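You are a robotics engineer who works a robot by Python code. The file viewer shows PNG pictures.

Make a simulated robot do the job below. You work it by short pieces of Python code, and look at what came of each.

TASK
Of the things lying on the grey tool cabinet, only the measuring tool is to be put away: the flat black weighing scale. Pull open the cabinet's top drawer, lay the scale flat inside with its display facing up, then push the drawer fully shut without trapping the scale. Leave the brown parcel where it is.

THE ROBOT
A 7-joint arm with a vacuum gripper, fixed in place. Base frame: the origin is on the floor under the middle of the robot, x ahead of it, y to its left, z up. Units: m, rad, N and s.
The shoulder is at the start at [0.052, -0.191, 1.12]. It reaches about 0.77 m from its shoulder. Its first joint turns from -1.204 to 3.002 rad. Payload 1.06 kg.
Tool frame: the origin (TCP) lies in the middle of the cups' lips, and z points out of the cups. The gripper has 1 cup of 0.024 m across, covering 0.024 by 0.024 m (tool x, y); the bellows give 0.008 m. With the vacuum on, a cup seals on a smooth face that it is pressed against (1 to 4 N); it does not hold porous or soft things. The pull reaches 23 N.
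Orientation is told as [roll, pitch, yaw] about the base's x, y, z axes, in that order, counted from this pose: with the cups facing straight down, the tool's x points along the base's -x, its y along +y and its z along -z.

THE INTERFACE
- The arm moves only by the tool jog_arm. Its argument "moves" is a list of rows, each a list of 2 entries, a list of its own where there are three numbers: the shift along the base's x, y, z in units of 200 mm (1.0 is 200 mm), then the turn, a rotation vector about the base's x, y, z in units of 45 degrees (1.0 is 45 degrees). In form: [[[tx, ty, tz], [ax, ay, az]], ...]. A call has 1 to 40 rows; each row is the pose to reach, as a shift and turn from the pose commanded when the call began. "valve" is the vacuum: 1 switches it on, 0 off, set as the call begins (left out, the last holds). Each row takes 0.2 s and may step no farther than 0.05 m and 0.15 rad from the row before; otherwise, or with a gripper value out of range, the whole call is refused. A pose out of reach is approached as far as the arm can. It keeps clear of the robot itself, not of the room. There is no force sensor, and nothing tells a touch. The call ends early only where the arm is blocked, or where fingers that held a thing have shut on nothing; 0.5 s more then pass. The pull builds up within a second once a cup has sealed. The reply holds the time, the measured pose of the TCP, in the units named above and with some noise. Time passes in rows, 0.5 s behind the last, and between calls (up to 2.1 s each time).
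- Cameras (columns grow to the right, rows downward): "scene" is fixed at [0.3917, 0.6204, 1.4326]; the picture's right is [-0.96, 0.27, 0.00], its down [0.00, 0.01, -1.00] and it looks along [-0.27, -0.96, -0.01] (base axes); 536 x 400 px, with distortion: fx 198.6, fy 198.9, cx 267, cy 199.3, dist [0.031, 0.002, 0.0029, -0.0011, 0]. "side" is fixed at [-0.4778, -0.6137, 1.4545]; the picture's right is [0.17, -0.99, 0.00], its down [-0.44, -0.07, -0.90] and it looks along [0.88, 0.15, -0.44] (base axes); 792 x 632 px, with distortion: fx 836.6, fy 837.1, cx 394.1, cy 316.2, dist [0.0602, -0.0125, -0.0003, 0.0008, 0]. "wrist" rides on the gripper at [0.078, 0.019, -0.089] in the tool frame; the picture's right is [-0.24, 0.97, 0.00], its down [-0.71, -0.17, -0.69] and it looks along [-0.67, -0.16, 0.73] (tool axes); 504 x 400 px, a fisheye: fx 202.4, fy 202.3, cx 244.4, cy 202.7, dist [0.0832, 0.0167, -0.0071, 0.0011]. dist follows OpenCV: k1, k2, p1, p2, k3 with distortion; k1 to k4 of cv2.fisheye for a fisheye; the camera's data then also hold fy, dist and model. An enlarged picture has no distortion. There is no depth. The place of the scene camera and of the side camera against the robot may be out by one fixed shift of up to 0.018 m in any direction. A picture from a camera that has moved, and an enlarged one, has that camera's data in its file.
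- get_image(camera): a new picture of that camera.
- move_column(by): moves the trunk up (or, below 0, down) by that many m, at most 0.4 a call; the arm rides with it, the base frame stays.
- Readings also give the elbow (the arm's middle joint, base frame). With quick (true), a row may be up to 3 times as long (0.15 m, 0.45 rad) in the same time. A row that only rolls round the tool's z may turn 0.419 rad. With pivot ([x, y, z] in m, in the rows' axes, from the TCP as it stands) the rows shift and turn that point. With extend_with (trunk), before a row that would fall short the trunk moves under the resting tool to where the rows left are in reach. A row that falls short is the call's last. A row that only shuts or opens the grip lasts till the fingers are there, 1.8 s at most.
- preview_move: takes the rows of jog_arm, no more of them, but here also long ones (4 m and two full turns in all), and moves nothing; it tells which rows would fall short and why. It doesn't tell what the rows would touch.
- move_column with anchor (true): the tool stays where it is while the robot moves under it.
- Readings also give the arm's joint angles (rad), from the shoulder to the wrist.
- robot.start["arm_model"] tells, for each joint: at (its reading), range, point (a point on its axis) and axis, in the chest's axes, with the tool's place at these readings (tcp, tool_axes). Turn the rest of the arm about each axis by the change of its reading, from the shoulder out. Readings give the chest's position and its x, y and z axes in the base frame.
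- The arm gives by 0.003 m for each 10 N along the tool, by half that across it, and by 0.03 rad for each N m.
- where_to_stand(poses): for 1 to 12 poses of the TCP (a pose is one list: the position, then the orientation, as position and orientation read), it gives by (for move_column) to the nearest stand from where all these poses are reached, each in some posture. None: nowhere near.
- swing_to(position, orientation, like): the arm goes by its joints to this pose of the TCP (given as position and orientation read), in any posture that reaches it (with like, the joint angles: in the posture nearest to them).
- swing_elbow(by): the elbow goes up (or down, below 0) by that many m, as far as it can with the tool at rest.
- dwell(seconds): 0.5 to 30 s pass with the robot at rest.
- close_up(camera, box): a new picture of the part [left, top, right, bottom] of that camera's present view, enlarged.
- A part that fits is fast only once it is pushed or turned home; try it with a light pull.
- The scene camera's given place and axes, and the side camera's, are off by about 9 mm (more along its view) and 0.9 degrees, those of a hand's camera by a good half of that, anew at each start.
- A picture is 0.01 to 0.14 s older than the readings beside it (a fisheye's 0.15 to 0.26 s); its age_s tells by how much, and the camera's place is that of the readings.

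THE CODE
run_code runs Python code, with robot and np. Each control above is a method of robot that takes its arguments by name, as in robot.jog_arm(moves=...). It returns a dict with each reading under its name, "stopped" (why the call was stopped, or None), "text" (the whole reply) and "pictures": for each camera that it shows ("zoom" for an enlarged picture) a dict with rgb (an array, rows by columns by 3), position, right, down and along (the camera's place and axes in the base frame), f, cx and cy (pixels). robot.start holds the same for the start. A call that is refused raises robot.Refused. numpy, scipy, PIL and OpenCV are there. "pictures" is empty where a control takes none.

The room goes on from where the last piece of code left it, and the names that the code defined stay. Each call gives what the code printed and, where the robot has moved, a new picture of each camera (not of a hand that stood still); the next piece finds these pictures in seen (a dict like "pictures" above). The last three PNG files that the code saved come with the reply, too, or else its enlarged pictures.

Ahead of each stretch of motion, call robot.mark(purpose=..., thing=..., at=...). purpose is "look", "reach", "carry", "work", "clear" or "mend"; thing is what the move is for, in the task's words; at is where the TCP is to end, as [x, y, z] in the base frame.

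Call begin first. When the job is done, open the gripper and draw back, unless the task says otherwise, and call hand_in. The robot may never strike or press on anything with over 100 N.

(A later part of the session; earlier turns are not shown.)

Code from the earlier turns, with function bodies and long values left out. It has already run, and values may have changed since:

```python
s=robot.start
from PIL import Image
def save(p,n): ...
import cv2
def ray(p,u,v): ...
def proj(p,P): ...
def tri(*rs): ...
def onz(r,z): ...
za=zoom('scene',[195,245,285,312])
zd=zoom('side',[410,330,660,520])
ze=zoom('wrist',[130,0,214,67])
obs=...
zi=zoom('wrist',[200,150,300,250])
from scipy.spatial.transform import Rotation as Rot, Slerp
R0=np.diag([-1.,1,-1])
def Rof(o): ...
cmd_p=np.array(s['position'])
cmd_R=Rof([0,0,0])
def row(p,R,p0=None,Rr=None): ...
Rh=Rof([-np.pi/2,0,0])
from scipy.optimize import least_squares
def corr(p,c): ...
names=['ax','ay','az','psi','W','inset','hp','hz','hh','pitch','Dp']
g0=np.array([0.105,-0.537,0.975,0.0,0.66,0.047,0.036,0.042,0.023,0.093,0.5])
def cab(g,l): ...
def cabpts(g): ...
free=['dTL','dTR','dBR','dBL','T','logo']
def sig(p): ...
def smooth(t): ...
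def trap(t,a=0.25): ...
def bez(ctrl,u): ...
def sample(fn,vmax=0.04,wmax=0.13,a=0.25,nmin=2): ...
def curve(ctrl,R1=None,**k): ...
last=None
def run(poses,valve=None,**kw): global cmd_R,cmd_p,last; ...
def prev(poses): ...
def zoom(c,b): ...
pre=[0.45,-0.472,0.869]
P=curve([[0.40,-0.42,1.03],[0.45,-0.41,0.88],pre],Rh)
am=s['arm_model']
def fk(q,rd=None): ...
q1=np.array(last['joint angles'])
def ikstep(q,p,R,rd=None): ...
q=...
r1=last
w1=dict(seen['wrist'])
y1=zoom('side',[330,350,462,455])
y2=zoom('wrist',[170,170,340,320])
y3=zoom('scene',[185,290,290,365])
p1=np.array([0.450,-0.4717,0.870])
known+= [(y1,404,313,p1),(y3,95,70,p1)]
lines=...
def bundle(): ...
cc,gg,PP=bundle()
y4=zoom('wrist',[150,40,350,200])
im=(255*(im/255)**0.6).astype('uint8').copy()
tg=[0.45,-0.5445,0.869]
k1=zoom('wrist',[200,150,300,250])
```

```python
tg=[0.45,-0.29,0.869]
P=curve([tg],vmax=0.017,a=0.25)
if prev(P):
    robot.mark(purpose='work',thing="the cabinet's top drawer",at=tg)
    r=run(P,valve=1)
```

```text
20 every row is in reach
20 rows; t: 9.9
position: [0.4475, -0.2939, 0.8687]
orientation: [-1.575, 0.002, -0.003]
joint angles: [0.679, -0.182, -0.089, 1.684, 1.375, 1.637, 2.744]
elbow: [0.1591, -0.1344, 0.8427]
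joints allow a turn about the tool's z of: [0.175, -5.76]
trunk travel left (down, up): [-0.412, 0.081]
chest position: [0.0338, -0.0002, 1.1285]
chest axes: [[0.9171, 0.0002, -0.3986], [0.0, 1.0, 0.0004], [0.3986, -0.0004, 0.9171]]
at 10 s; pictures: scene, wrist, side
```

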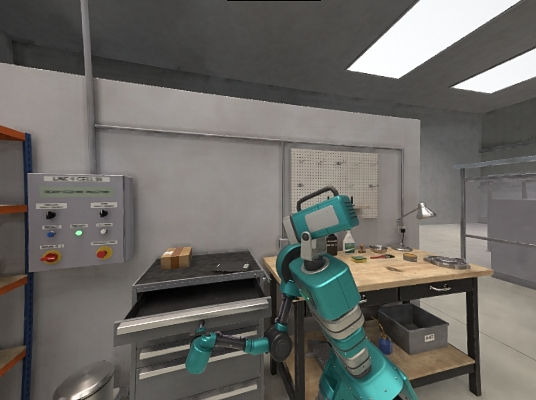

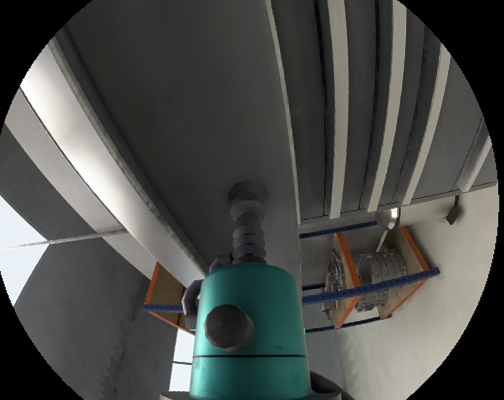

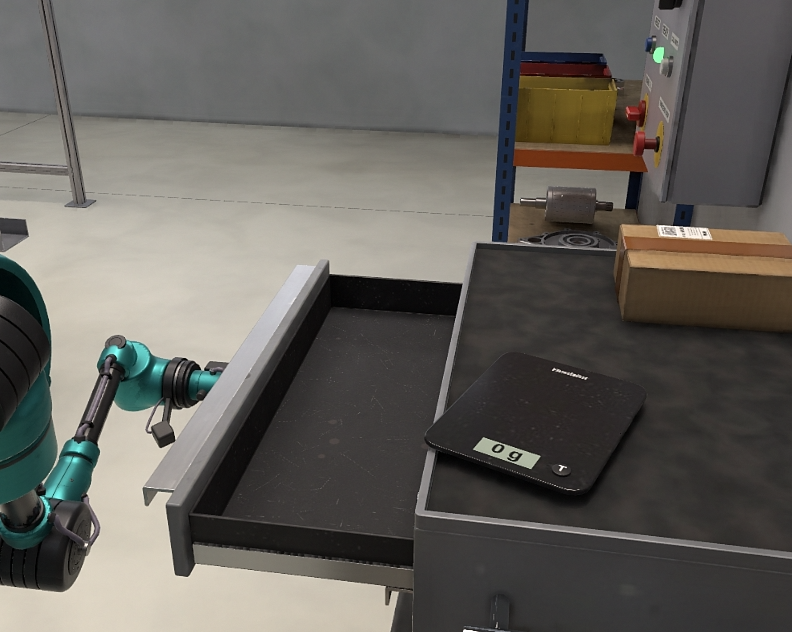

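```python
r2=last
m1=zoom('side',[280,245,412,350]);save(m1,'a.png')
m2=zoom('side',[130,470,280,590]);save(m2,'b.png')
m3=zoom('scene',[190,262,280,329])
Image.fromarray((255*(np.array(m3['rgb'])/255.)**0.55).astype('uint8')).resize((1072,792),Image.LANCZOS).save('c.png')
```

```text
at 10 s; pictures: a.png, b.png, c.png
```

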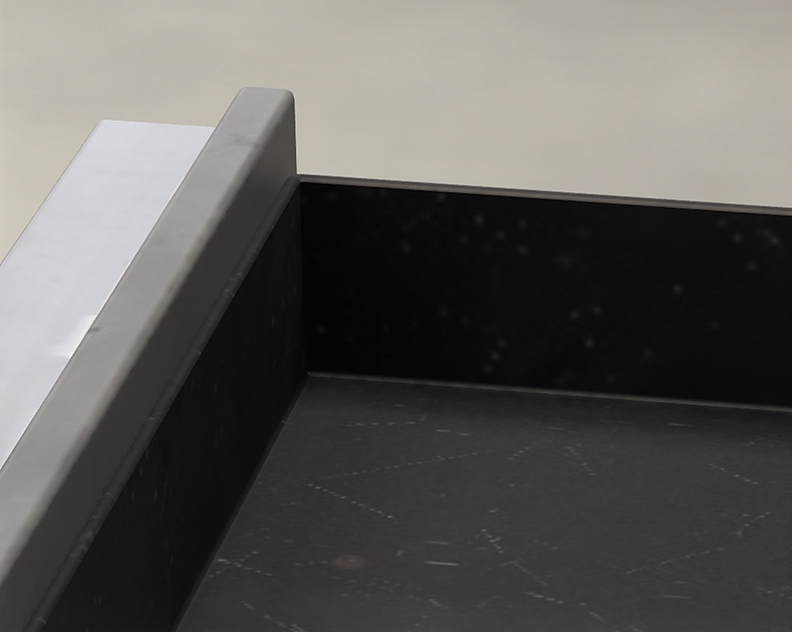

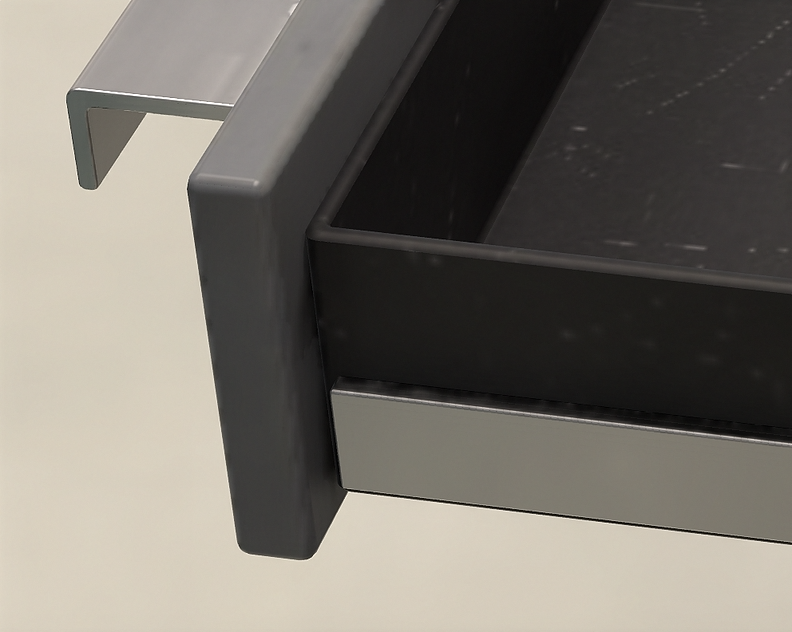

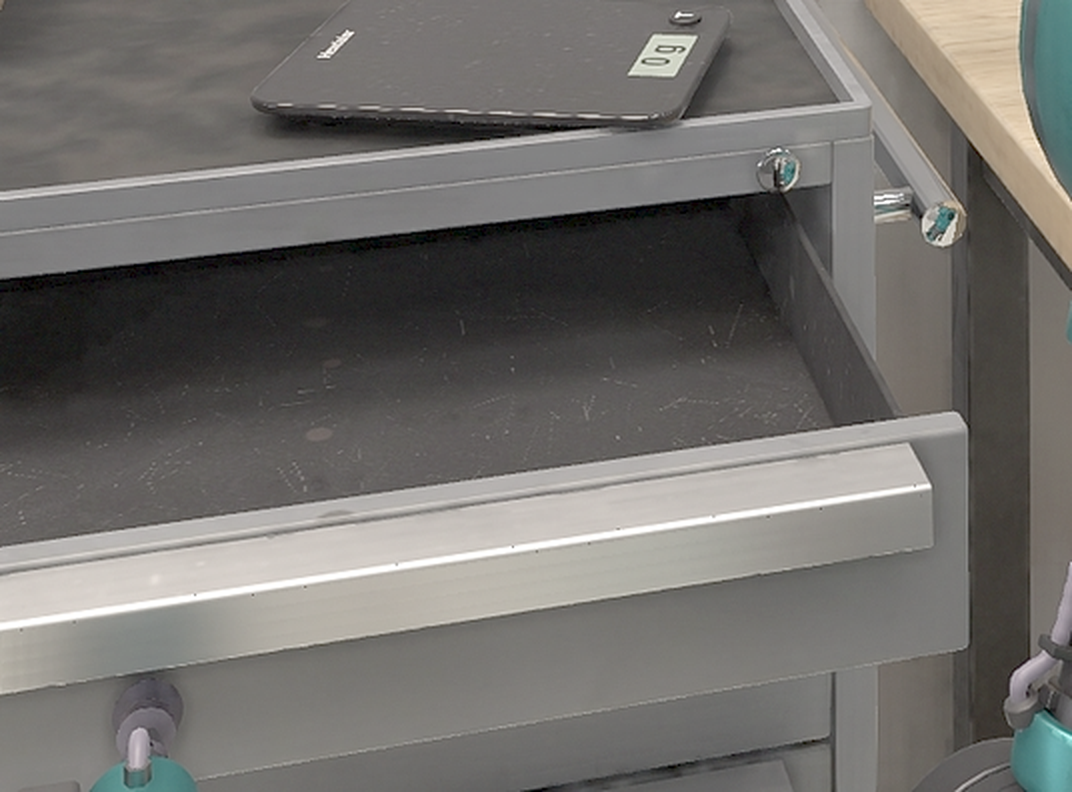

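```python
def onx(r,x):
    o,d=r; return o+d*(x-o[0])/d[0]
def ony(r,y):
    o,d=r; return o+d*(y-o[1])/d[1]
def cr(p,u,v): return ray(corr(p,cc),u,v)
print('B open',tri(cr(m2,67,90),cr(m3,931/2,485/2)))
print('front top near',tri(cr(m2,187,180),cr(m3,967/2,424/2)))
print('front bot near',tri(cr(m2,239,553),cr(m3,968/2,648/2)))
print('C open',onz(cr(m1,101,120),0.927))
print('front top far',onz(cr(m1,241,87),0.933),onz(cr(m1,294,90),0.933))
for x in (0.735,0.742,0.75): print(x,'wall top',onx(cr(m1,300,182),x),'floor',onx(cr(m1,307,374),x))
print('near wall top',onx(cr(m2,330,226),0.163),'floor edge',ony(cr(m2,482,241),-0.317))
# scale outline
edge={'L':[(75,311),(150,236),(280,106)],'F':[(360,88),(540,137),(700,179)],'R':[(738,247),(660,368),(585,486)],'N':[(90,384),(300,452),(490,515)]}
E={k:np.array([onz(cr(zd,*uv),0.9775)[:2] for uv in v]) for k,v in edge.items()}
def rs(x):
    cx,cy,a,L,W=x;u=np.array([np.cos(a),np.sin(a)]);v=np.array([-u[1],u[0]]);c=np.array([cx,cy])
    return np.r_[(E['L']-c)@v-W/2,(E['R']-c)@v+W/2,(E['F']-c)@u-L/2,(E['N']-c)@u+L/2]
so=least_squares(rs,[0.28,-0.645,-0.37,0.21,0.17]);print(so.x,so.fun)
sc=so.x
```

```text
B open (array([ 0.1593, -0.2606,  0.9284]), [0.0004, 0.0004])
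front top near (array([ 0.1344, -0.2952,  0.9314]), [0.0002, 0.0002])
front bot near (array([ 0.1352, -0.2939,  0.8414]), [0.0007, 0.0007])
C open [ 0.7478 -0.2606  0.927 ]
front top far [ 0.7626 -0.2961  0.933 ] [ 0.7628 -0.3108  0.933 ]
0.735 wall top [ 0.735  -0.3183  0.9181] floor [ 0.735  -0.3184  0.8613]
0.742 wall top [ 0.742  -0.3166  0.9151] floor [ 0.742  -0.3167  0.8579]
0.75 wall top [ 0.75   -0.3147  0.9116] floor [ 0.75   -0.3148  0.8541]
near wall top [ 0.163  -0.3082  0.8999] floor edge [ 0.2124 -0.317   0.8575]
[ 0.2831 -0.6473 -0.3812  0.2168  0.1698] [-0.0001 -0.      0.0002 -0.0005  0.0001  0.0004  0.0006 -0.0004 -0.0002
 -0.0009  0.0003  0.0006]
at 10 s; pictures: none, as the robot has not moved
```

```python
rng_=np.array(am['range'])
def ik2(q,p,R,q2min=-0.18,mar=0.2,rd=None):
    q=q.copy();Rt=R.as_matrix()@R0
    lo=rng_[:,0]+mar;hi=rng_[:,1]-mar;lo[1]=q2min
    for _ in range(25):
        t,Rm,pts,axs=fk(q,rd)
        e=np.r_[p-t,Rot.from_matrix(Rt@Rm.T).as_rotvec()]
        J=np.vstack([np.cross(axs,t-pts).T,axs.T]);Jp=J.T@np.linalg.inv(J@J.T+1e-5*np.eye(6))
        g=np.maximum(lo-q,0)-np.maximum(q-hi,0)
        d=0.5*Jp@e+(np.eye(7)-Jp@J)@g
        q+=d
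        if np.linalg.norm(d)<1e-4:break
    return q
boxes={'drawer':([0.13,-0.54,0.838],[0.77,-0.257,0.935]),'cab':([0.06,-1,0],[0.79,-0.535,0.98]),'parcel':([0.5,-0.95,0.95],[0.75,-0.70,1.05]),'bench':([-1.5,-1.1,0],[0.06,-0.40,0.95])}
def bd(p,b): return np.linalg.norm(np.maximum(np.maximum(np.array(b[0])-p,p-np.array(b[1])),0))
def clear(q):
    t,Rm,pts,axs=fk(q);S=[(pts[3],0.07,'elbow'),(pts[5],0.07,'wrist')]
    S+=[(pts[1]+(pts[3]-pts[1])*u,0.045,'upper') for u in (0.3,0.5,0.7)]+[(pts[3]+(pts[5]-pts[3])*u,0.045,'fore') for u in (0.3,0.5,0.7)]
    S+=[(t+Rm@np.array([0.085,0.02,-0.097]),0.03,'cam')]
    return min((round(bd(p,b)-r,3),n,k) for p,r,n in S for k,b in boxes.items())
def sim(P,q,every=1,**k):
    for i,(p,R) in enumerate(P):
        q=ik2(q,np.array(p),R,**k)
        if i%every==0 or i==len(P)-1: print(i,np.round(p,3),np.round(q,2),np.round(fk(q)[2][3],3),clear(q))
    return q
sv=(cmd_p.copy(),cmd_R)
cmd_p,cmd_R=np.array(s['position']),Rof([0,0,0])
P0=curve([[0.40,-0.42,1.03],[0.45,-0.41,0.88],pre],Rh)
cmd_p,cmd_R=sv
sim(P0,np.array(s['joint angles']),every=3); print('real',r1['joint angles'])
def curve2(ctrl,R1,u0,u1,p0=None,Ra=None,**k):
    Ra=cmd_R if Ra is None else Ra; w=(R1*Ra.inv()).as_rotvec(); C=[cmd_p if p0 is None else p0]+list(ctrl)
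    return sample(lambda u:(bez(C,u),Rot.from_rotvec(w*float(trap(np.clip((u-u0)/(u1-u0),0,1),0.2)))*Ra),**k)
Rp=Rof([0,0,-0.38]); above=[0.283,-0.647,1.03]
P=curve2([[0.45,-0.17,0.865],[0.45,-0.17,0.97],[0.42,-0.22,1.20],[0.30,-0.58,1.18],above],Rp,0.08,0.75)
q=sim(P,np.array(last['joint angles']))
Pc=curve2([[0.283,-0.647,1.05],[0.36,-0.4275,1.08],[0.36,-0.4275,1.0],[0.36,-0.4275,0.875]],Rof([0,0,0]),0.1,0.6,p0=[0.283,-0.647,0.977],Ra=Rp)
q=sim(Pc,q)
```

```text
0 [ 0.324 -0.448  1.201] [ 2.58 -0.16  1.25  1.75  0.89  1.81  1.37] [ 0.296 -0.169  1.298] (np.float64(0.204), 'upper', 'drawer')
3 [ 0.351 -0.439  1.138] [ 2.13 -0.24  1.02  1.99  1.23  1.83  1.28] [ 0.345 -0.144  1.181] (np.float64(0.174), 'upper', 'drawer')
6 [ 0.394 -0.427  1.031] [ 1.41 -0.24  0.72  2.18  1.77  1.85  1.54] [ 0.315 -0.139  0.979] (np.float64(0.056), 'elbow', 'drawer')
9 [ 0.428 -0.429  0.94 ] [ 0.95 -0.18  0.51  2.08  1.97  1.59  2.02] [ 0.228 -0.151  0.877] (np.float64(0.004), 'fore', 'drawer')
12 [ 0.447 -0.448  0.883] [ 0.77 -0.1   0.39  1.84  1.78  1.31  2.46] [ 0.183 -0.172  0.848] (np.float64(-0.07), 'wrist', 'drawer')
15 [ 0.45  -0.47   0.869] [ 0.73 -0.01  0.33  1.67  1.61  1.25  2.71] [ 0.174 -0.198  0.843] (np.float64(-0.07), 'wrist', 'drawer')
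16 [ 0.45  -0.472  0.869] [ 0.73 -0.    0.32  1.66  1.6   1.25  2.72] [ 0.173 -0.2    0.843] (np.float64(-0.07), 'wrist', 'drawer')
real [0.742, -0.037, 0.361, 1.669, 1.567, 1.206, 2.719]
0 [ 0.45  -0.287  0.869] [ 0.69 -0.18 -0.11  1.67  1.38  1.66  2.75] [ 0.161 -0.134  0.844] (np.float64(0.037), 'cam', 'drawer')
1 [ 0.45  -0.279  0.869] [ 0.69 -0.18 -0.13  1.66  1.38  1.69  2.75] [ 0.162 -0.134  0.844] (np.float64(0.045), 'cam', 'drawer')
2 [ 0.45  -0.266  0.87 ] [ 0.7  -0.18 -0.18  1.65  1.37  1.73  2.74] [ 0.163 -0.132  0.845] (np.float64(0.055), 'elbow', 'drawer')
3 [ 0.45  -0.248  0.875] [ 0.71 -0.18 -0.23  1.64  1.37  1.79  2.73] [ 0.167 -0.131  0.847] (np.float64(0.056), 'elbow', 'drawer')
4 [ 0.449 -0.228  0.888] [ 0.73 -0.21 -0.27  1.66  1.36  1.84  2.69] [ 0.172 -0.12   0.851] (np.float64(0.067), 'elbow', 'drawer')
5 [ 0.448 -0.216  0.904] [ 0.76 -0.25 -0.26  1.71  1.38  1.87  2.63] [ 0.178 -0.108  0.858] (np.float64(0.076), 'upper', 'drawer')
6 [ 0.446 -0.211  0.919] [ 0.8  -0.29 -0.24  1.78  1.41  1.91  2.58] [ 0.186 -0.098  0.865] (np.float64(0.082), 'upper', 'drawer')
7 [ 0.444 -0.209  0.938] [ 0.84 -0.33 -0.2   1.85  1.43  1.95  2.51] [ 0.196 -0.088  0.875] (np.float64(0.088), 'upper', 'drawer')
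8 [ 0.44  -0.211  0.959] [ 0.9  -0.37 -0.15  1.92  1.45  1.98  2.43] [ 0.208 -0.078  0.887] (np.float64(0.095), 'upper', 'drawer')
9 [ 0.436 -0.217  0.981] [ 0.97 -0.41 -0.08  1.99  1.46  2.02  2.35] [ 0.222 -0.069  0.902] (np.float64(0.103), 'upper', 'drawer')
10 [ 0.43  -0.227  1.004] [ 1.06 -0.44  0.01  2.04  1.46  2.05  2.25] [ 0.239 -0.062  0.92 ] (np.float64(0.111), 'upper', 'drawer')
11 [ 0.423 -0.241  1.026] [ 1.17 -0.47  0.12  2.09  1.44  2.08  2.15] [ 0.258 -0.057  0.944] (np.float64(0.119), 'upper', 'drawer')
12 [ 0.416 -0.259  1.048] [ 1.3  -0.5   0.25  2.13  1.41  2.09  2.05] [ 0.278 -0.054  0.973] (np.float64(0.13), 'upper', 'drawer')
13 [ 0.407 -0.282  1.068] [ 1.46 -0.51  0.41  2.14  1.37  2.08  1.95] [ 0.298 -0.054  1.009] (np.float64(0.141), 'upper', 'drawer')
14 [ 0.397 -0.308  1.087] [ 1.65 -0.51  0.61  2.13  1.32  2.05  1.86] [ 0.316 -0.059  1.054] (np.float64(0.151), 'upper', 'drawer')
15 [ 0.386 -0.338  1.102] [ 1.87 -0.48  0.83  2.1   1.26  1.99  1.79] [ 0.33  -0.071  1.109] (np.float64(0.163), 'upper', 'drawer')
16 [ 0.373 -0.372  1.114] [ 2.1  -0.41  1.05  2.04  1.19  1.9   1.76] [ 0.335 -0.094  1.168] (np.float64(0.176), 'upper', 'drawer')
17 [ 0.361 -0.407  1.123] [ 2.25 -0.3   1.18  1.97  1.14  1.84  1.73] [ 0.335 -0.127  1.209] (np.float64(0.183), 'upper', 'drawer')
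18 [ 0.348 -0.444  1.126] [ 2.32 -0.19  1.24  1.9   1.11  1.81  1.7 ] [ 0.333 -0.163  1.23 ] (np.float64(0.186), 'upper', 'drawer')
19 [ 0.336 -0.48   1.125] [ 2.34 -0.07  1.25  1.83  1.13  1.79  1.66] [ 0.332 -0.198  1.236] (np.float64(0.184), 'upper', 'drawer')
20 [ 0.324 -0.516  1.12 ] [2.35 0.04 1.27 1.75 1.15 1.76 1.63] [ 0.329 -0.232  1.237] (np.float64(0.182), 'upper', 'drawer')
21 [ 0.312 -0.552  1.109] [2.36 0.16 1.29 1.67 1.18 1.74 1.61] [ 0.322 -0.266  1.235] (np.float64(0.179), 'upper', 'drawer')
22 [ 0.302 -0.582  1.096] [2.35 0.26 1.32 1.59 1.21 1.71 1.6 ] [ 0.315 -0.295  1.23 ] (np.float64(0.176), 'upper', 'drawer')
23 [ 0.295 -0.606  1.08 ] [2.34 0.33 1.34 1.53 1.24 1.68 1.6 ] [ 0.308 -0.317  1.223] (np.float64(0.167), 'cam', 'cab')
24 [ 0.29  -0.623  1.065] [2.32 0.39 1.37 1.48 1.26 1.66 1.6 ] [ 0.303 -0.334  1.215] (np.float64(0.152), 'cam', 'cab')
25 [ 0.286 -0.635  1.051] [2.3  0.44 1.4  1.45 1.29 1.63 1.6 ] [ 0.299 -0.345  1.208] (np.float64(0.138), 'cam', 'cab')
26 [ 0.284 -0.642  1.039] [2.29 0.46 1.42 1.43 1.3  1.62 1.61] [ 0.296 -0.351  1.202] (np.float64(0.126), 'cam', 'cab')
27 [ 0.283 -0.646  1.032] [2.28 0.47 1.44 1.42 1.31 1.6  1.61] [ 0.295 -0.355  1.198] (np.float64(0.119), 'cam', 'cab')
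28 [ 0.283 -0.647  1.03 ] [2.27 0.48 1.44 1.42 1.31 1.6  1.61] [ 0.295 -0.356  1.197] (np.float64(0.117), 'cam', 'cab')
0 [ 0.283 -0.646  0.983] [2.2  0.48 1.55 1.46 1.37 1.52 1.58] [ 0.301 -0.355  1.176] (np.float64(0.07), 'cam', 'cab')
1 [ 0.286 -0.639  0.999] [2.22 0.45 1.51 1.49 1.35 1.54 1.58] [ 0.304 -0.348  1.184] (np.float64(0.086), 'cam', 'cab')
2 [ 0.293 -0.618  1.018] [2.25 0.37 1.48 1.56 1.32 1.57 1.56] [ 0.313 -0.327  1.195] (np.float64(0.105), 'cam', 'cab')
3 [ 0.305 -0.584  1.032] [2.27 0.25 1.46 1.68 1.29 1.58 1.47] [ 0.325 -0.293  1.204] (np.float64(0.119), 'cam', 'cab')
4 [ 0.318 -0.548  1.038] [2.28 0.12 1.45 1.79 1.27 1.58 1.4 ] [ 0.334 -0.257  1.21 ] (np.float64(0.127), 'cam', 'cab')
5 [ 0.33  -0.512  1.037] [2.27 0.   1.47 1.89 1.26 1.57 1.33] [ 0.34  -0.221  1.21 ] (np.float64(0.132), 'cam', 'cab')
6 [ 0.342 -0.478  1.025] [ 2.26 -0.11  1.5   1.98  1.28  1.55  1.27] [ 0.343 -0.186  1.205] (np.float64(0.132), 'cam', 'cab')
7 [ 0.352 -0.45   1.001] [ 2.22 -0.21  1.56  2.06  1.34  1.52  1.29] [ 0.345 -0.158  1.192] (np.float64(0.128), 'cam', 'cab')
8 [ 0.358 -0.434  0.966] [ 2.22 -0.25  1.68  2.11  1.4   1.41  1.31] [ 0.344 -0.145  1.188] (np.float64(0.098), 'cam', 'drawer')
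9 [ 0.36  -0.429  0.928] [ 2.27 -0.23  1.86  2.12  1.44  1.24  1.31] [ 0.342 -0.151  1.199] (np.float64(0.06), 'cam', 'drawer')
10 [ 0.36  -0.428  0.899] [ 2.28 -0.19  1.98  2.11  1.48  1.13  1.3 ] [ 0.343 -0.161  1.199] (np.float64(0.031), 'cam', 'drawer')
11 [ 0.36  -0.428  0.881] [ 2.25 -0.18  2.01  2.11  1.53  1.1   1.28] [ 0.346 -0.164  1.189] (np.float64(0.013), 'cam', 'drawer')
12 [ 0.36  -0.428  0.875] [ 2.24 -0.17  2.02  2.1   1.55  1.09  1.28] [ 0.347 -0.165  1.185] (np.float64(0.007), 'cam', 'drawer')
at 10 s; pictures: none, as the robot has not moved
```

```python
above=[0.283,-0.647,1.02]
for ctrl,u0,u1 in (([[0.45,-0.17,0.865],[0.52,-0.18,0.96],[0.52,-0.25,1.14],[0.29,-0.62,1.13],above],0.10,0.8),([[0.45,-0.17,0.865],[0.47,-0.18,0.96],[0.47,-0.25,1.14],[0.29,-0.62,1.13],above],0.12,0.85)):
    P=curve2(ctrl,Rp,u0,u1,a=0.15)
    q=sim(P,np.array(last['joint angles']),every=2); prev(P)
```

```text
0 [ 0.45  -0.285  0.869] [ 0.69 -0.18 -0.12  1.67  1.38  1.67  2.75] [ 0.161 -0.134  0.844] (np.float64(0.039), 'cam', 'drawer')
2 [ 0.456 -0.243  0.876] [ 0.74 -0.18 -0.25  1.61  1.38  1.81  2.73] [ 0.174 -0.13   0.85 ] (np.float64(0.057), 'elbow', 'drawer')
4 [ 0.471 -0.215  0.916] [ 0.87 -0.27 -0.21  1.65  1.43  1.89  2.63] [ 0.205 -0.104  0.874] (np.float64(0.081), 'upper', 'drawer')
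6 [ 0.477 -0.222  0.953] [ 0.99 -0.33 -0.09  1.75  1.52  1.95  2.51] [ 0.231 -0.091  0.898] (np.float64(0.093), 'upper', 'drawer')
8 [ 0.475 -0.248  0.992] [ 1.14 -0.38  0.1   1.85  1.57  1.99  2.36] [ 0.261 -0.083  0.93 ] (np.float64(0.104), 'elbow', 'drawer')
10 [ 0.462 -0.292  1.03 ] [ 1.34 -0.41  0.37  1.94  1.57  2.01  2.17] [ 0.294 -0.081  0.975] (np.float64(0.111), 'elbow', 'drawer')
12 [ 0.437 -0.352  1.062] [ 1.65 -0.4   0.74  1.97  1.5   1.96  1.97] [ 0.329 -0.092  1.048] (np.float64(0.13), 'elbow', 'drawer')
14 [ 0.405 -0.42   1.081] [ 2.02 -0.28  1.12  1.9   1.36  1.84  1.81] [ 0.349 -0.134  1.144] (np.float64(0.164), 'upper', 'drawer')
16 [ 0.369 -0.489  1.088] [ 2.19 -0.05  1.27  1.78  1.29  1.81  1.72] [ 0.346 -0.205  1.192] (np.float64(0.171), 'upper', 'drawer')
18 [ 0.332 -0.557  1.081] [2.22 0.18 1.29 1.65 1.31 1.78 1.63] [ 0.333 -0.272  1.199] (np.float64(0.168), 'upper', 'drawer')
20 [ 0.297 -0.619  1.056] [2.22 0.39 1.34 1.5  1.36 1.72 1.59] [ 0.311 -0.332  1.191] (np.float64(0.143), 'cam', 'cab')
22 [ 0.284 -0.645  1.025] [2.18 0.48 1.4  1.43 1.4  1.67 1.58] [ 0.301 -0.356  1.176] (np.float64(0.112), 'cam', 'cab')
23 [ 0.283 -0.647  1.02 ] [2.18 0.48 1.41 1.43 1.41 1.66 1.58] [ 0.3   -0.357  1.174] (np.float64(0.107), 'cam', 'cab')
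24 every row is in reach
0 [ 0.45  -0.284  0.869] [ 0.69 -0.18 -0.12  1.67  1.38  1.67  2.75] [ 0.161 -0.134  0.844] (np.float64(0.04), 'cam', 'drawer')
2 [ 0.452 -0.241  0.877] [ 0.73 -0.18 -0.25  1.62  1.37  1.81  2.72] [ 0.17  -0.129  0.848] (np.float64(0.058), 'elbow', 'drawer')
4 [ 0.454 -0.215  0.924] [ 0.82 -0.27 -0.24  1.74  1.39  1.89  2.57] [ 0.192 -0.104  0.866] (np.float64(0.079), 'upper', 'drawer')
6 [ 0.451 -0.227  0.963] [ 0.92 -0.33 -0.13  1.89  1.47  1.95  2.43] [ 0.216 -0.09   0.887] (np.float64(0.09), 'upper', 'drawer')
8 [ 0.442 -0.259  1.004] [ 1.07 -0.38  0.06  2.02  1.51  1.99  2.24] [ 0.248 -0.082  0.917] (np.float64(0.101), 'upper', 'drawer')
10 [ 0.424 -0.31   1.042] [ 1.31 -0.4   0.35  2.11  1.52  2.    2.02] [ 0.289 -0.083  0.966] (np.float64(0.107), 'elbow', 'drawer')
12 [ 0.399 -0.376  1.07 ] [ 1.64 -0.37  0.72  2.1   1.46  1.94  1.8 ] [ 0.331 -0.1    1.045] (np.float64(0.121), 'elbow', 'drawer')
14 [ 0.37  -0.446  1.085] [ 2.   -0.22  1.08  1.98  1.36  1.82  1.67] [ 0.352 -0.15   1.14 ] (np.float64(0.161), 'elbow', 'drawer')
16 [ 0.34  -0.517  1.087] [2.17 0.04 1.23 1.79 1.31 1.81 1.61] [ 0.345 -0.23   1.187] (np.float64(0.167), 'upper', 'drawer')
18 [ 0.309 -0.586  1.073] [2.2  0.28 1.28 1.6  1.35 1.78 1.58] [ 0.325 -0.302  1.19 ] (np.float64(0.16), 'cam', 'cab')
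20 [ 0.287 -0.637  1.04 ] [2.18 0.45 1.35 1.46 1.41 1.72 1.58] [ 0.305 -0.349  1.177] (np.float64(0.127), 'cam', 'cab')
22 [ 0.283 -0.647  1.02 ] [2.15 0.49 1.4  1.43 1.44 1.68 1.58] [ 0.301 -0.358  1.168] (np.float64(0.107), 'cam', 'cab')
23 every row is in reach
at 10 s; pictures: scene, wrist, side
```

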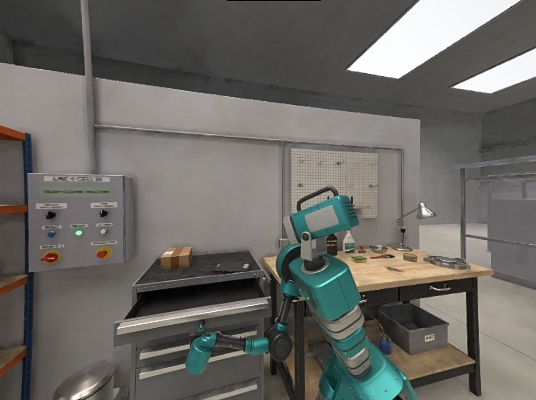

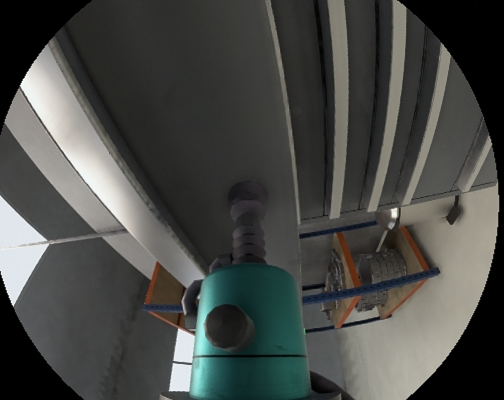

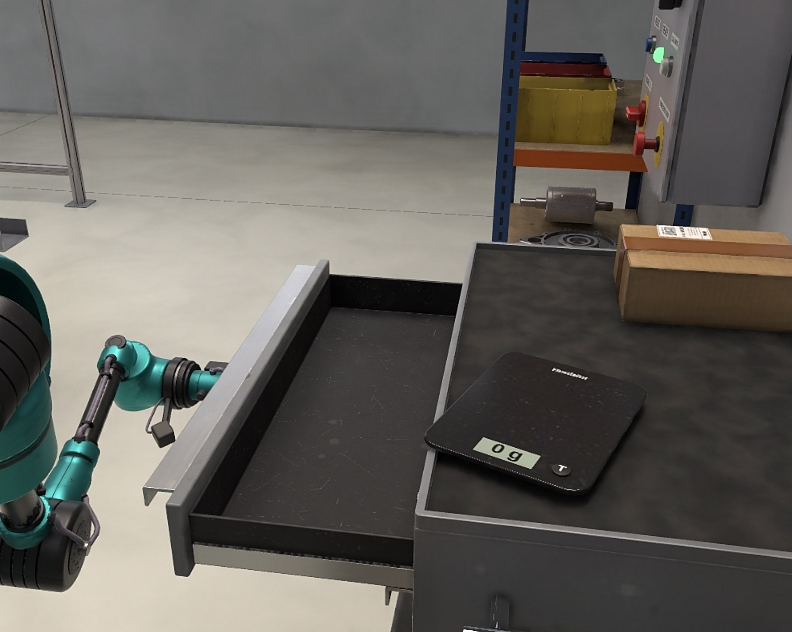

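```python
def scan(q,p,R):
    out=[]
    for sg in (1,-1):
        qq=q.copy();n0=None
        for i in range(40):
            t,Rm,pts,axs=fk(qq);J=np.vstack([np.cross(axs,t-pts).T,axs.T]);n=np.linalg.svd(J)[2][-1]
            if n0 is None: n=n*sg*np.sign(n[2])
            elif n@n0<0:n=-n
            n0=n
            if np.all(qq>rng_[:,0]-0.01)&np.all(qq<rng_[:,1]+0.01): out.append((clear(qq),np.round(pts[3],2).tolist(),np.round(qq[[1,5]],2).tolist()))
            qq=ikstep(qq+0.08*n,p,R)
    return min(out) if out else None
Pg=curve2([[0.45,-0.17,0.865],[0.51,-0.18,0.96],[0.51,-0.25,1.15],[0.29,-0.62,1.13],above],Rp,0.10,0.8,a=0.15)
q=np.array(last['joint angles'])
for i,(p,R) in enumerate(Pg):
    q=ik2(q,p,R)
    if i%2==0: print(i,np.round(p,3),scan(q,p,R))
```

```text
0 [ 0.45  -0.285  0.869] ((np.float64(-0.031), 'elbow', 'drawer'), [0.18, -0.22, 0.85], [0.13, 2.01])
2 [ 0.455 -0.243  0.877] ((np.float64(0.016), 'elbow', 'drawer'), [0.19, -0.17, 0.85], [-0.03, 1.98])
4 [ 0.468 -0.215  0.917] ((np.float64(0.062), 'elbow', 'drawer'), [0.21, -0.13, 0.87], [-0.19, 1.98])
6 [ 0.472 -0.222  0.954] ((np.float64(0.086), 'elbow', 'drawer'), [0.23, -0.1, 0.89], [-0.29, 2.0])
8 [ 0.469 -0.248  0.994] ((np.float64(0.105), 'upper', 'drawer'), [0.26, -0.08, 0.93], [-0.38, 2.0])
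10 [ 0.456 -0.291  1.033] None
12 [ 0.432 -0.351  1.065] ((np.float64(0.12), 'elbow', 'drawer'), [0.33, -0.1, 1.04], [-0.37, 2.01])
14 [ 0.4   -0.419  1.084] ((np.float64(0.14), 'elbow', 'drawer'), [0.35, -0.15, 1.11], [-0.22, 1.98])
16 [ 0.365 -0.489  1.09 ] ((np.float64(0.149), 'elbow', 'drawer'), [0.35, -0.22, 1.15], [0.01, 1.99])
18 [ 0.33  -0.557  1.082] ((np.float64(0.141), 'elbow', 'drawer'), [0.34, -0.29, 1.15], [0.25, 2.0])
20 [ 0.296 -0.619  1.056] ((np.float64(0.125), 'elbow', 'drawer'), [0.31, -0.35, 1.13], [0.46, 1.98])
22 [ 0.284 -0.645  1.025] ((np.float64(0.093), 'elbow', 'drawer'), [0.29, -0.37, 1.1], [0.56, 2.0])
at 10 s; pictures: none, as the robot has not moved
```

```python
Pg=curve2([[0.45,-0.17,0.865],[0.50,-0.18,0.96],[0.50,-0.26,1.14],[0.29,-0.62,1.13],above],Rp,0.17,0.88,a=0.15)
q=sim(Pg,np.array(last['joint angles']),every=2)
if prev(Pg):
    robot.mark(purpose='clear',thing="the cabinet's top drawer",at=cmd_p.tolist())
    r=run([(cmd_p,cmd_R)],valve=0)
    robot.mark(purpose='reach',thing='the flat black weighing scale',at=above)
    r=run(Pg,valve=0)
```

```text
0 [ 0.45  -0.284  0.869] [ 0.69 -0.18 -0.12  1.67  1.38  1.67  2.75] [ 0.161 -0.134  0.844] (np.float64(0.04), 'cam', 'drawer')
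2 [ 0.455 -0.238  0.879] [ 0.74 -0.19 -0.26  1.61  1.37  1.81  2.72] [ 0.174 -0.128  0.85 ] (np.float64(0.059), 'elbow', 'drawer')
4 [ 0.467 -0.219  0.938] [ 0.86 -0.26 -0.24  1.7   1.39  1.88  2.55] [ 0.204 -0.107  0.872] (np.float64(0.079), 'upper', 'drawer')
6 [ 0.466 -0.239  0.978] [ 0.98 -0.31 -0.1   1.84  1.47  1.93  2.4 ] [ 0.231 -0.097  0.895] (np.float64(0.089), 'upper', 'drawer')
8 [ 0.455 -0.279  1.019] [ 1.14 -0.35  0.11  1.97  1.53  1.96  2.21] [ 0.263 -0.093  0.927] (np.float64(0.094), 'elbow', 'drawer')
10 [ 0.433 -0.337  1.054] [ 1.38 -0.36  0.42  2.05  1.54  1.96  1.99] [ 0.303 -0.097  0.979] (np.float64(0.096), 'elbow', 'drawer')
12 [ 0.403 -0.406  1.077] [ 1.7  -0.31  0.79  2.03  1.48  1.89  1.79] [ 0.34  -0.12   1.059] (np.float64(0.115), 'elbow', 'drawer')
14 [ 0.369 -0.478  1.087] [ 2.02 -0.13  1.11  1.9   1.38  1.81  1.66] [ 0.354 -0.179  1.146] (np.float64(0.155), 'elbow', 'drawer')
16 [ 0.333 -0.548  1.083] [2.17 0.14 1.24 1.7  1.34 1.81 1.61] [ 0.34  -0.262  1.185] (np.float64(0.165), 'upper', 'drawer')
18 [ 0.298 -0.615  1.059] [2.18 0.38 1.3  1.51 1.39 1.77 1.58] [ 0.315 -0.33   1.182] (np.float64(0.146), 'cam', 'cab')
20 [ 0.284 -0.645  1.026] [2.14 0.48 1.37 1.44 1.44 1.71 1.58] [ 0.302 -0.357  1.167] (np.float64(0.113), 'cam', 'cab')
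21 [ 0.283 -0.647  1.02 ] [2.13 0.49 1.39 1.43 1.45 1.7  1.58] [ 0.301 -0.358  1.164] (np.float64(0.107), 'cam', 'cab')
22 every row is in reach
1 rows; t: 10.7
position: [0.4491, -0.291, 0.8708]
orientation: [-1.575, 0.002, -0.003]
joint angles: [0.684, -0.187, -0.093, 1.679, 1.372, 1.641, 2.742]
elbow: [0.1626, -0.1337, 0.843]
joints allow a turn about the tool's z of: [0.175, -5.76]
trunk travel left (down, up): [-0.412, 0.081]
chest position: [0.0341, 0.0002, 1.1284]
chest axes: [[0.917, 0.0, -0.3989], [0.0, 1.0, 0.0], [0.3989, 0.0, 0.917]]
22 rows; t: 15.5
position: [0.2826, -0.648, 1.0216]
orientation: [-0.004, -0.001, -0.379]
joint angles: [2.194, 0.485, 1.422, 1.426, 1.389, 1.639, 1.588]
elbow: [0.2981, -0.3569, 1.1838]
joints allow a turn about the tool's z of: [1.396, -5.061]
trunk travel left (down, up): [-0.412, 0.081]
chest position: [0.0341, 0.0003, 1.1291]
chest axes: [[0.9178, -0.0001, -0.397], [0.0, 1.0, 0.0], [0.397, 0.0, 0.9178]]
at 16 s; pictures: scene, wrist, side
```

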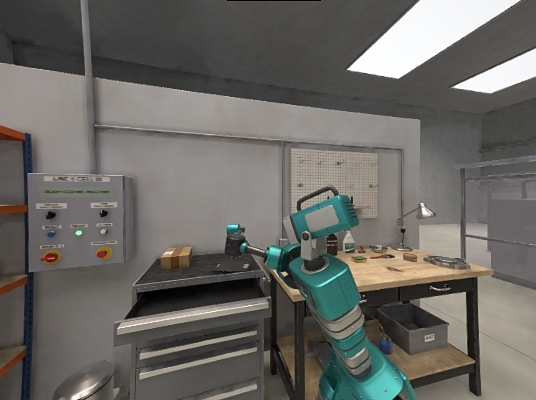

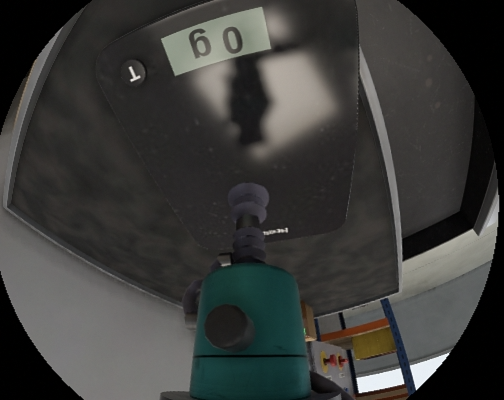

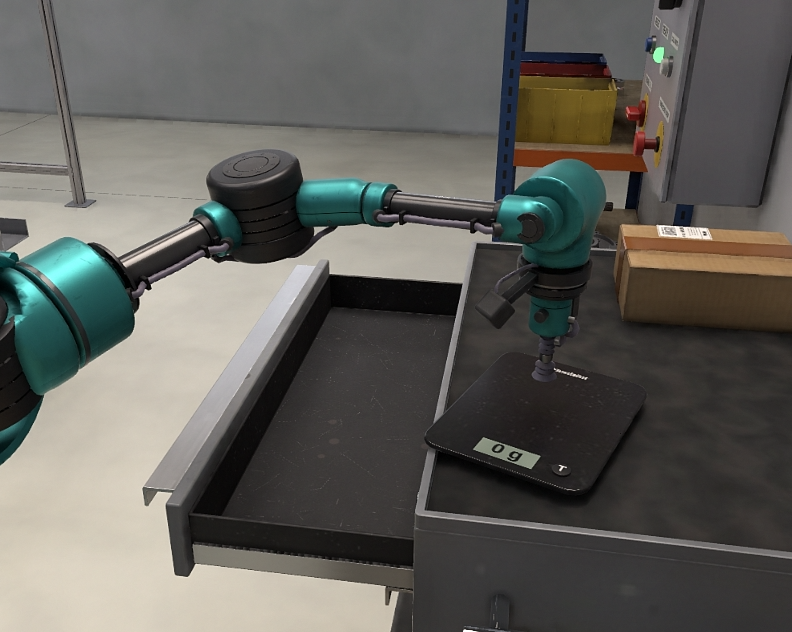

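```python
r3=last
w3=dict(seen['wrist']);w3['cam']='wrist'
n1=zoom('side',[480,310,612,415]);save(n1,'a.png')
print(proj(corr(n1,cc),last['position']))
im=cv2.resize((255*(np.array(w3['rgb'])/255.)**0.6).astype('uint8')[0:280,80:380],None,fx=3,fy=3,interpolation=cv2.INTER_CUBIC)
def scpt(a,b,z=0.9775): 
    u=np.array([np.cos(sc[2]),np.sin(sc[2])]);v=np.array([-u[1],u[0]]);return np.r_[sc[:2]+u*a*sc[3]/2+v*b*sc[4]/2,z]
pts=[PP[k] for k in free]+[scpt(a,b) for a in (-1,1) for b in np.linspace(-1,1,9)]+[scpt(b,a) for a in (-1,1) for b in np.linspace(-1,1,9)]+[scpt(0,0)]
for u,v in proj(corr(w3,cc),pts): cv2.circle(im,(int((u-80)*3+1),int(v*3+1)),2,(255,0,0),-1)
Image.fromarray(im).save('b.png')
```

```text
[[389.2252 391.6608]]
at 16 s; pictures: a.png, b.png
```

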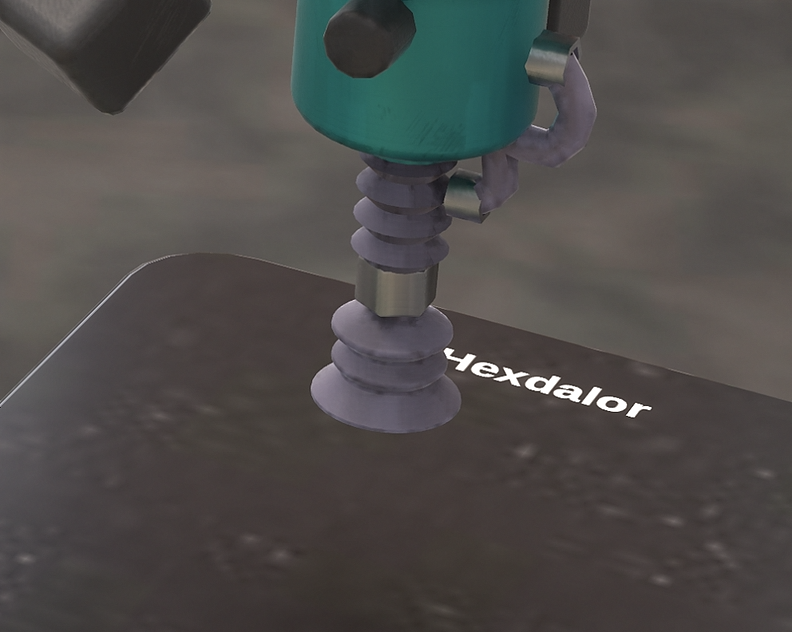

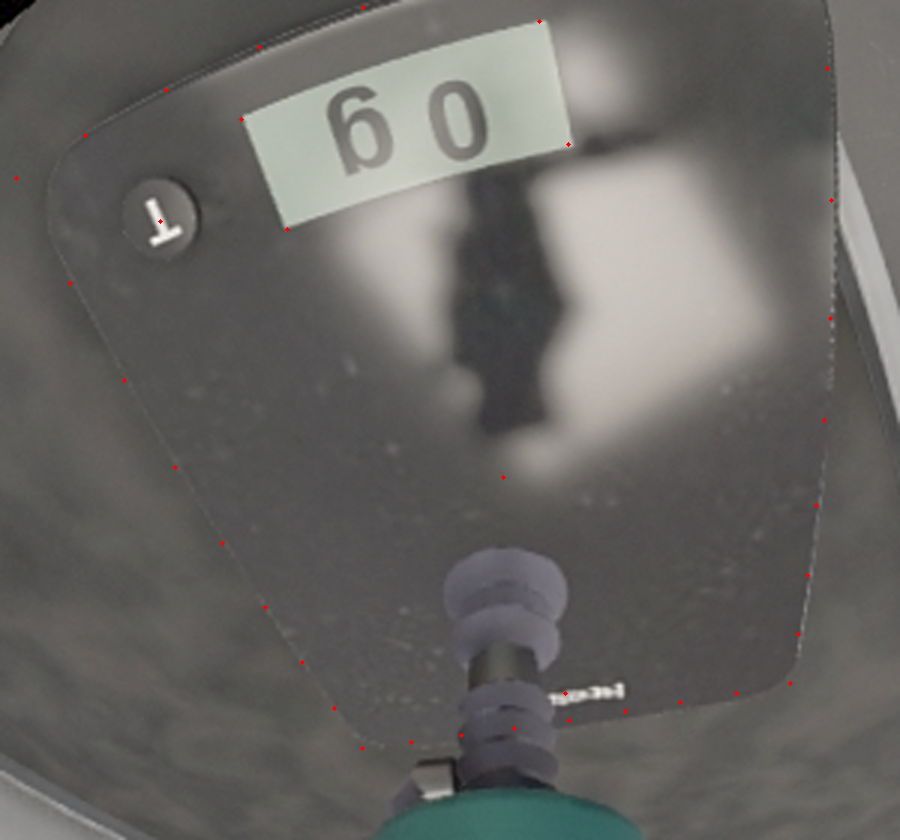

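```python
tg=[0.283,-0.6465,0.974]
robot.mark(purpose='reach',thing='the flat black weighing scale',at=tg)
r=run(curve([tg],vmax=0.016,a=0.4),valve=1)
```

```text
5 rows; t: 16.9
position: [0.2818, -0.6461, 0.978]
orientation: [-0.006, -0.002, -0.379]
joint angles: [2.119, 0.473, 1.524, 1.475, 1.447, 1.562, 1.567]
elbow: [0.3079, -0.3547, 1.1573]
joints allow a turn about the tool's z of: [1.396, -5.061]
trunk travel left (down, up): [-0.412, 0.081]
chest position: [0.0326, 0.0002, 1.1286]
chest axes: [[0.9181, -0.0003, -0.3964], [0.0, 1.0, -0.0007], [0.3964, 0.0006, 0.9181]]
at 17 s; pictures: scene, wrist, side
```

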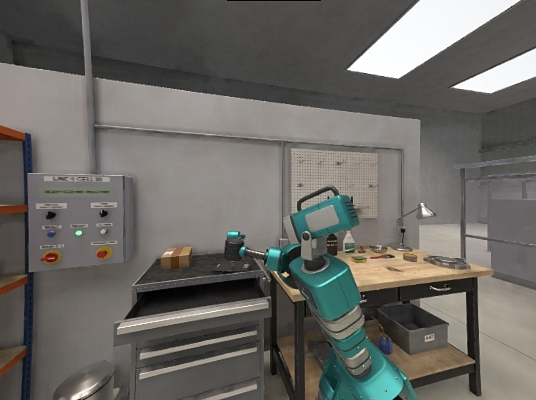

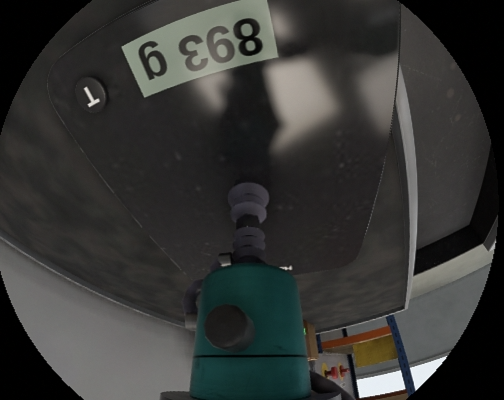

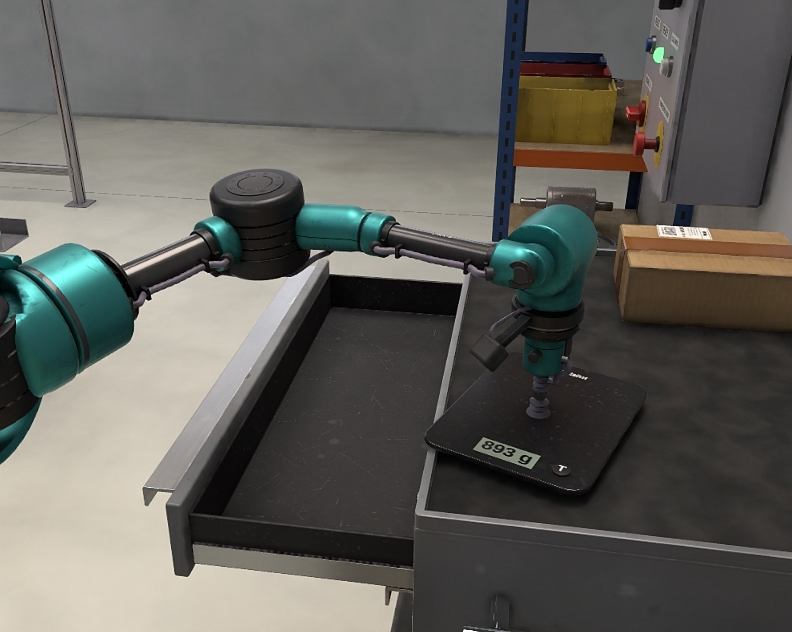

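```python
w4=dict(seen['wrist']);w4['cam']='wrist'
tg=[0.286,-0.638,1.022]
robot.mark(purpose='carry',thing='the flat black weighing scale',at=tg)
r=run([(cmd_p,cmd_R)]+curve([[0.283,-0.6465,1.01],tg],vmax=0.015,a=0.4),valve=1)
o1=zoom('scene',[195,235,285,302]);save(o1,'a.png')
```

```text
7 rows; t: 18.7
position: [0.2858, -0.6404, 1.0212]
orientation: [-0.004, -0.001, -0.379]
joint angles: [2.19, 0.452, 1.421, 1.468, 1.388, 1.642, 1.58]
elbow: [0.3044, -0.3491, 1.1792]
joints allow a turn about the tool's z of: [1.396, -5.061]
trunk travel left (down, up): [-0.412, 0.081]
chest position: [0.0332, -0.001, 1.1278]
chest axes: [[0.9177, 0.0002, -0.3972], [0.0, 1.0, 0.0004], [0.3972, -0.0004, 0.9177]]
at 19 s; pictures: scene, wrist, side, a.png
```

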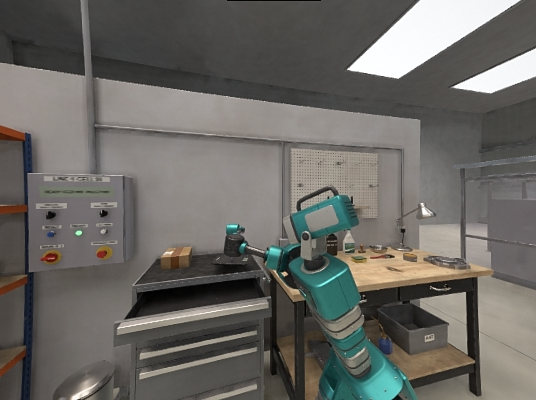

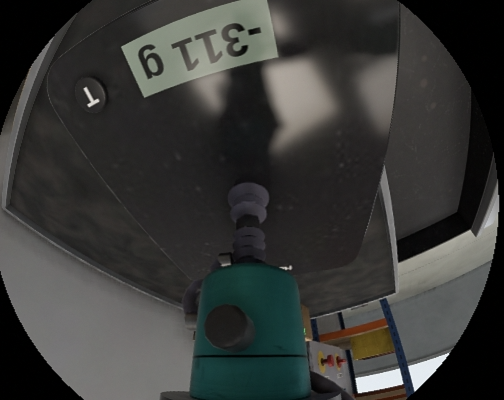

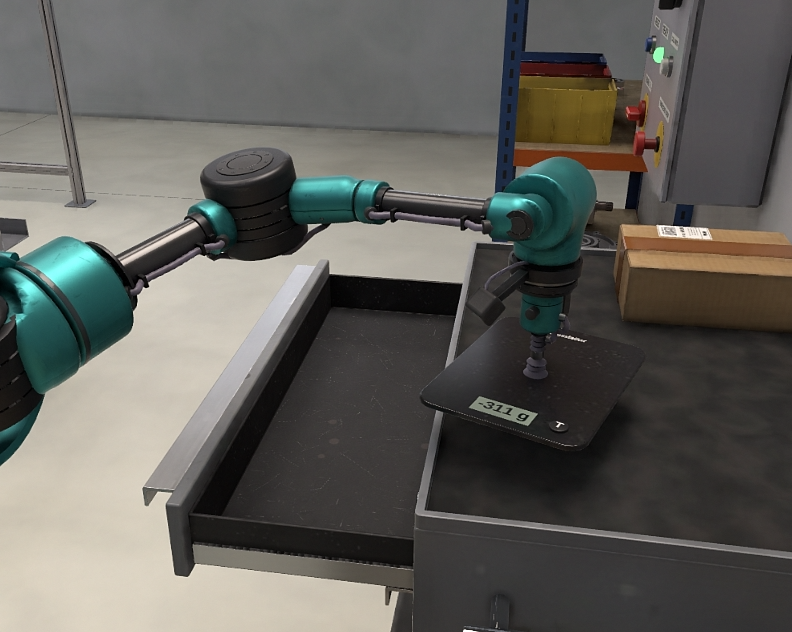

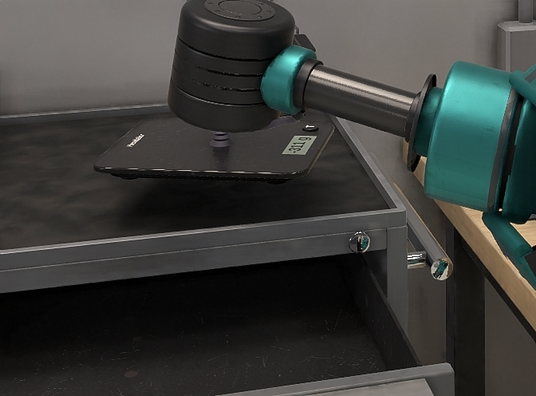

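```python
tg=np.array([0.38,-0.426,0.875]); Rd=Rof([0,0,0.005])
def multi(segs,R1,u0,u1,vfun=None,**k):
    # chain of Bezier pieces, by arc length
    Ra=cmd_R;w=(R1*Ra.inv()).as_rotvec();pts=[cmd_p];st=cmd_p
    for c in segs:
        C=[st]+list(c);pts+=[bez(C,u) for u in np.linspace(0,1,101)[1:]];st=np.array(c[-1])
    pts=np.array(pts);S=np.r_[0,np.cumsum(np.linalg.norm(np.diff(pts,axis=0),axis=1))];S/=S[-1]
    return sample(lambda u:(np.array([np.interp(u,S,pts[:,i]) for i in range(3)]),Rot.from_rotvec(w*float(trap(np.clip((u-u0)/(u1-u0),0,1),0.2)))*Ra),**k)
P=multi([[[0.30,-0.60,1.035],[0.335,-0.525,1.035],[0.355,-0.48,1.03]],[[0.38,-0.426,1.024],[0.38,-0.426,0.97]],[tg]],Rd,0.0,0.5,vmax=0.03,a=0.33)
for p,R in P: print(np.round(p,3),round(R.as_euler('xyz')[2],2))
q=sim(P,np.array(last['joint angles']),every=5)
if prev(P):
    robot.mark(purpose='carry',thing='the flat black weighing scale',at=tg.tolist())
    r=run(P,valve=1)
```

```text
[ 0.287 -0.636  1.023] -0.38
[ 0.289 -0.63   1.024] -0.38
[ 0.293 -0.619  1.027] -0.36
[ 0.299 -0.605  1.029] -0.33
[ 0.307 -0.586  1.031] -0.28
[ 0.317 -0.563  1.033] -0.21
[ 0.329 -0.537  1.033] -0.14
[ 0.341 -0.511  1.032] -0.06
[ 0.353 -0.486  1.031] -0.0
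[ 0.364 -0.46   1.026] 0.01
[ 0.374 -0.438  1.011] 0.01
[ 0.379 -0.427  0.985] 0.01
[ 0.38  -0.426  0.957] 0.01
[ 0.38  -0.426  0.932] 0.01
[ 0.38  -0.426  0.911] 0.01
[ 0.38  -0.426  0.895] 0.01
[ 0.38  -0.426  0.884] 0.01
[ 0.38  -0.426  0.877] 0.01
[ 0.38  -0.426  0.875] 0.01
0 [ 0.287 -0.636  1.023] [2.19 0.44 1.42 1.48 1.38 1.65 1.58] [ 0.306 -0.346  1.179] (np.float64(0.11), 'cam', 'cab')
5 [ 0.317 -0.563  1.033] [2.19 0.18 1.41 1.74 1.34 1.66 1.41] [ 0.336 -0.274  1.185] (np.float64(0.12), 'cam', 'cab')
10 [ 0.374 -0.438  1.011] [ 2.09 -0.24  1.42  2.01  1.39  1.68  1.35] [ 0.349 -0.15   1.159] (np.float64(0.143), 'cam', 'cab')
15 [ 0.38  -0.426  0.895] [ 1.61 -0.25  1.36  2.04  1.85  1.82  1.42] [ 0.332 -0.145  1.016] (np.float64(0.027), 'cam', 'drawer')
18 [ 0.38  -0.426  0.875] [ 1.54 -0.25  1.37  2.02  1.93  1.83  1.45] [ 0.325 -0.146  0.998] (np.float64(0.007), 'cam', 'drawer')
19 every row is in reach
19 rows; t: 23.0
position: [0.3788, -0.4261, 0.8743]
orientation: [0.001, 0.004, 0.011]
joint angles: [1.904, -0.271, 1.717, 2.032, 1.709, 1.454, 1.356]
elbow: [0.3477, -0.1378, 1.0947]
joints allow a turn about the tool's z of: [1.571, -4.538]
trunk travel left (down, up): [-0.412, 0.081]
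chest position: [0.0332, -0.0008, 1.1278]
chest axes: [[0.9177, 0.0001, -0.3973], [0.0, 1.0, 0.0002], [0.3973, -0.0002, 0.9177]]
at 23 s; pictures: scene, wrist, side
```

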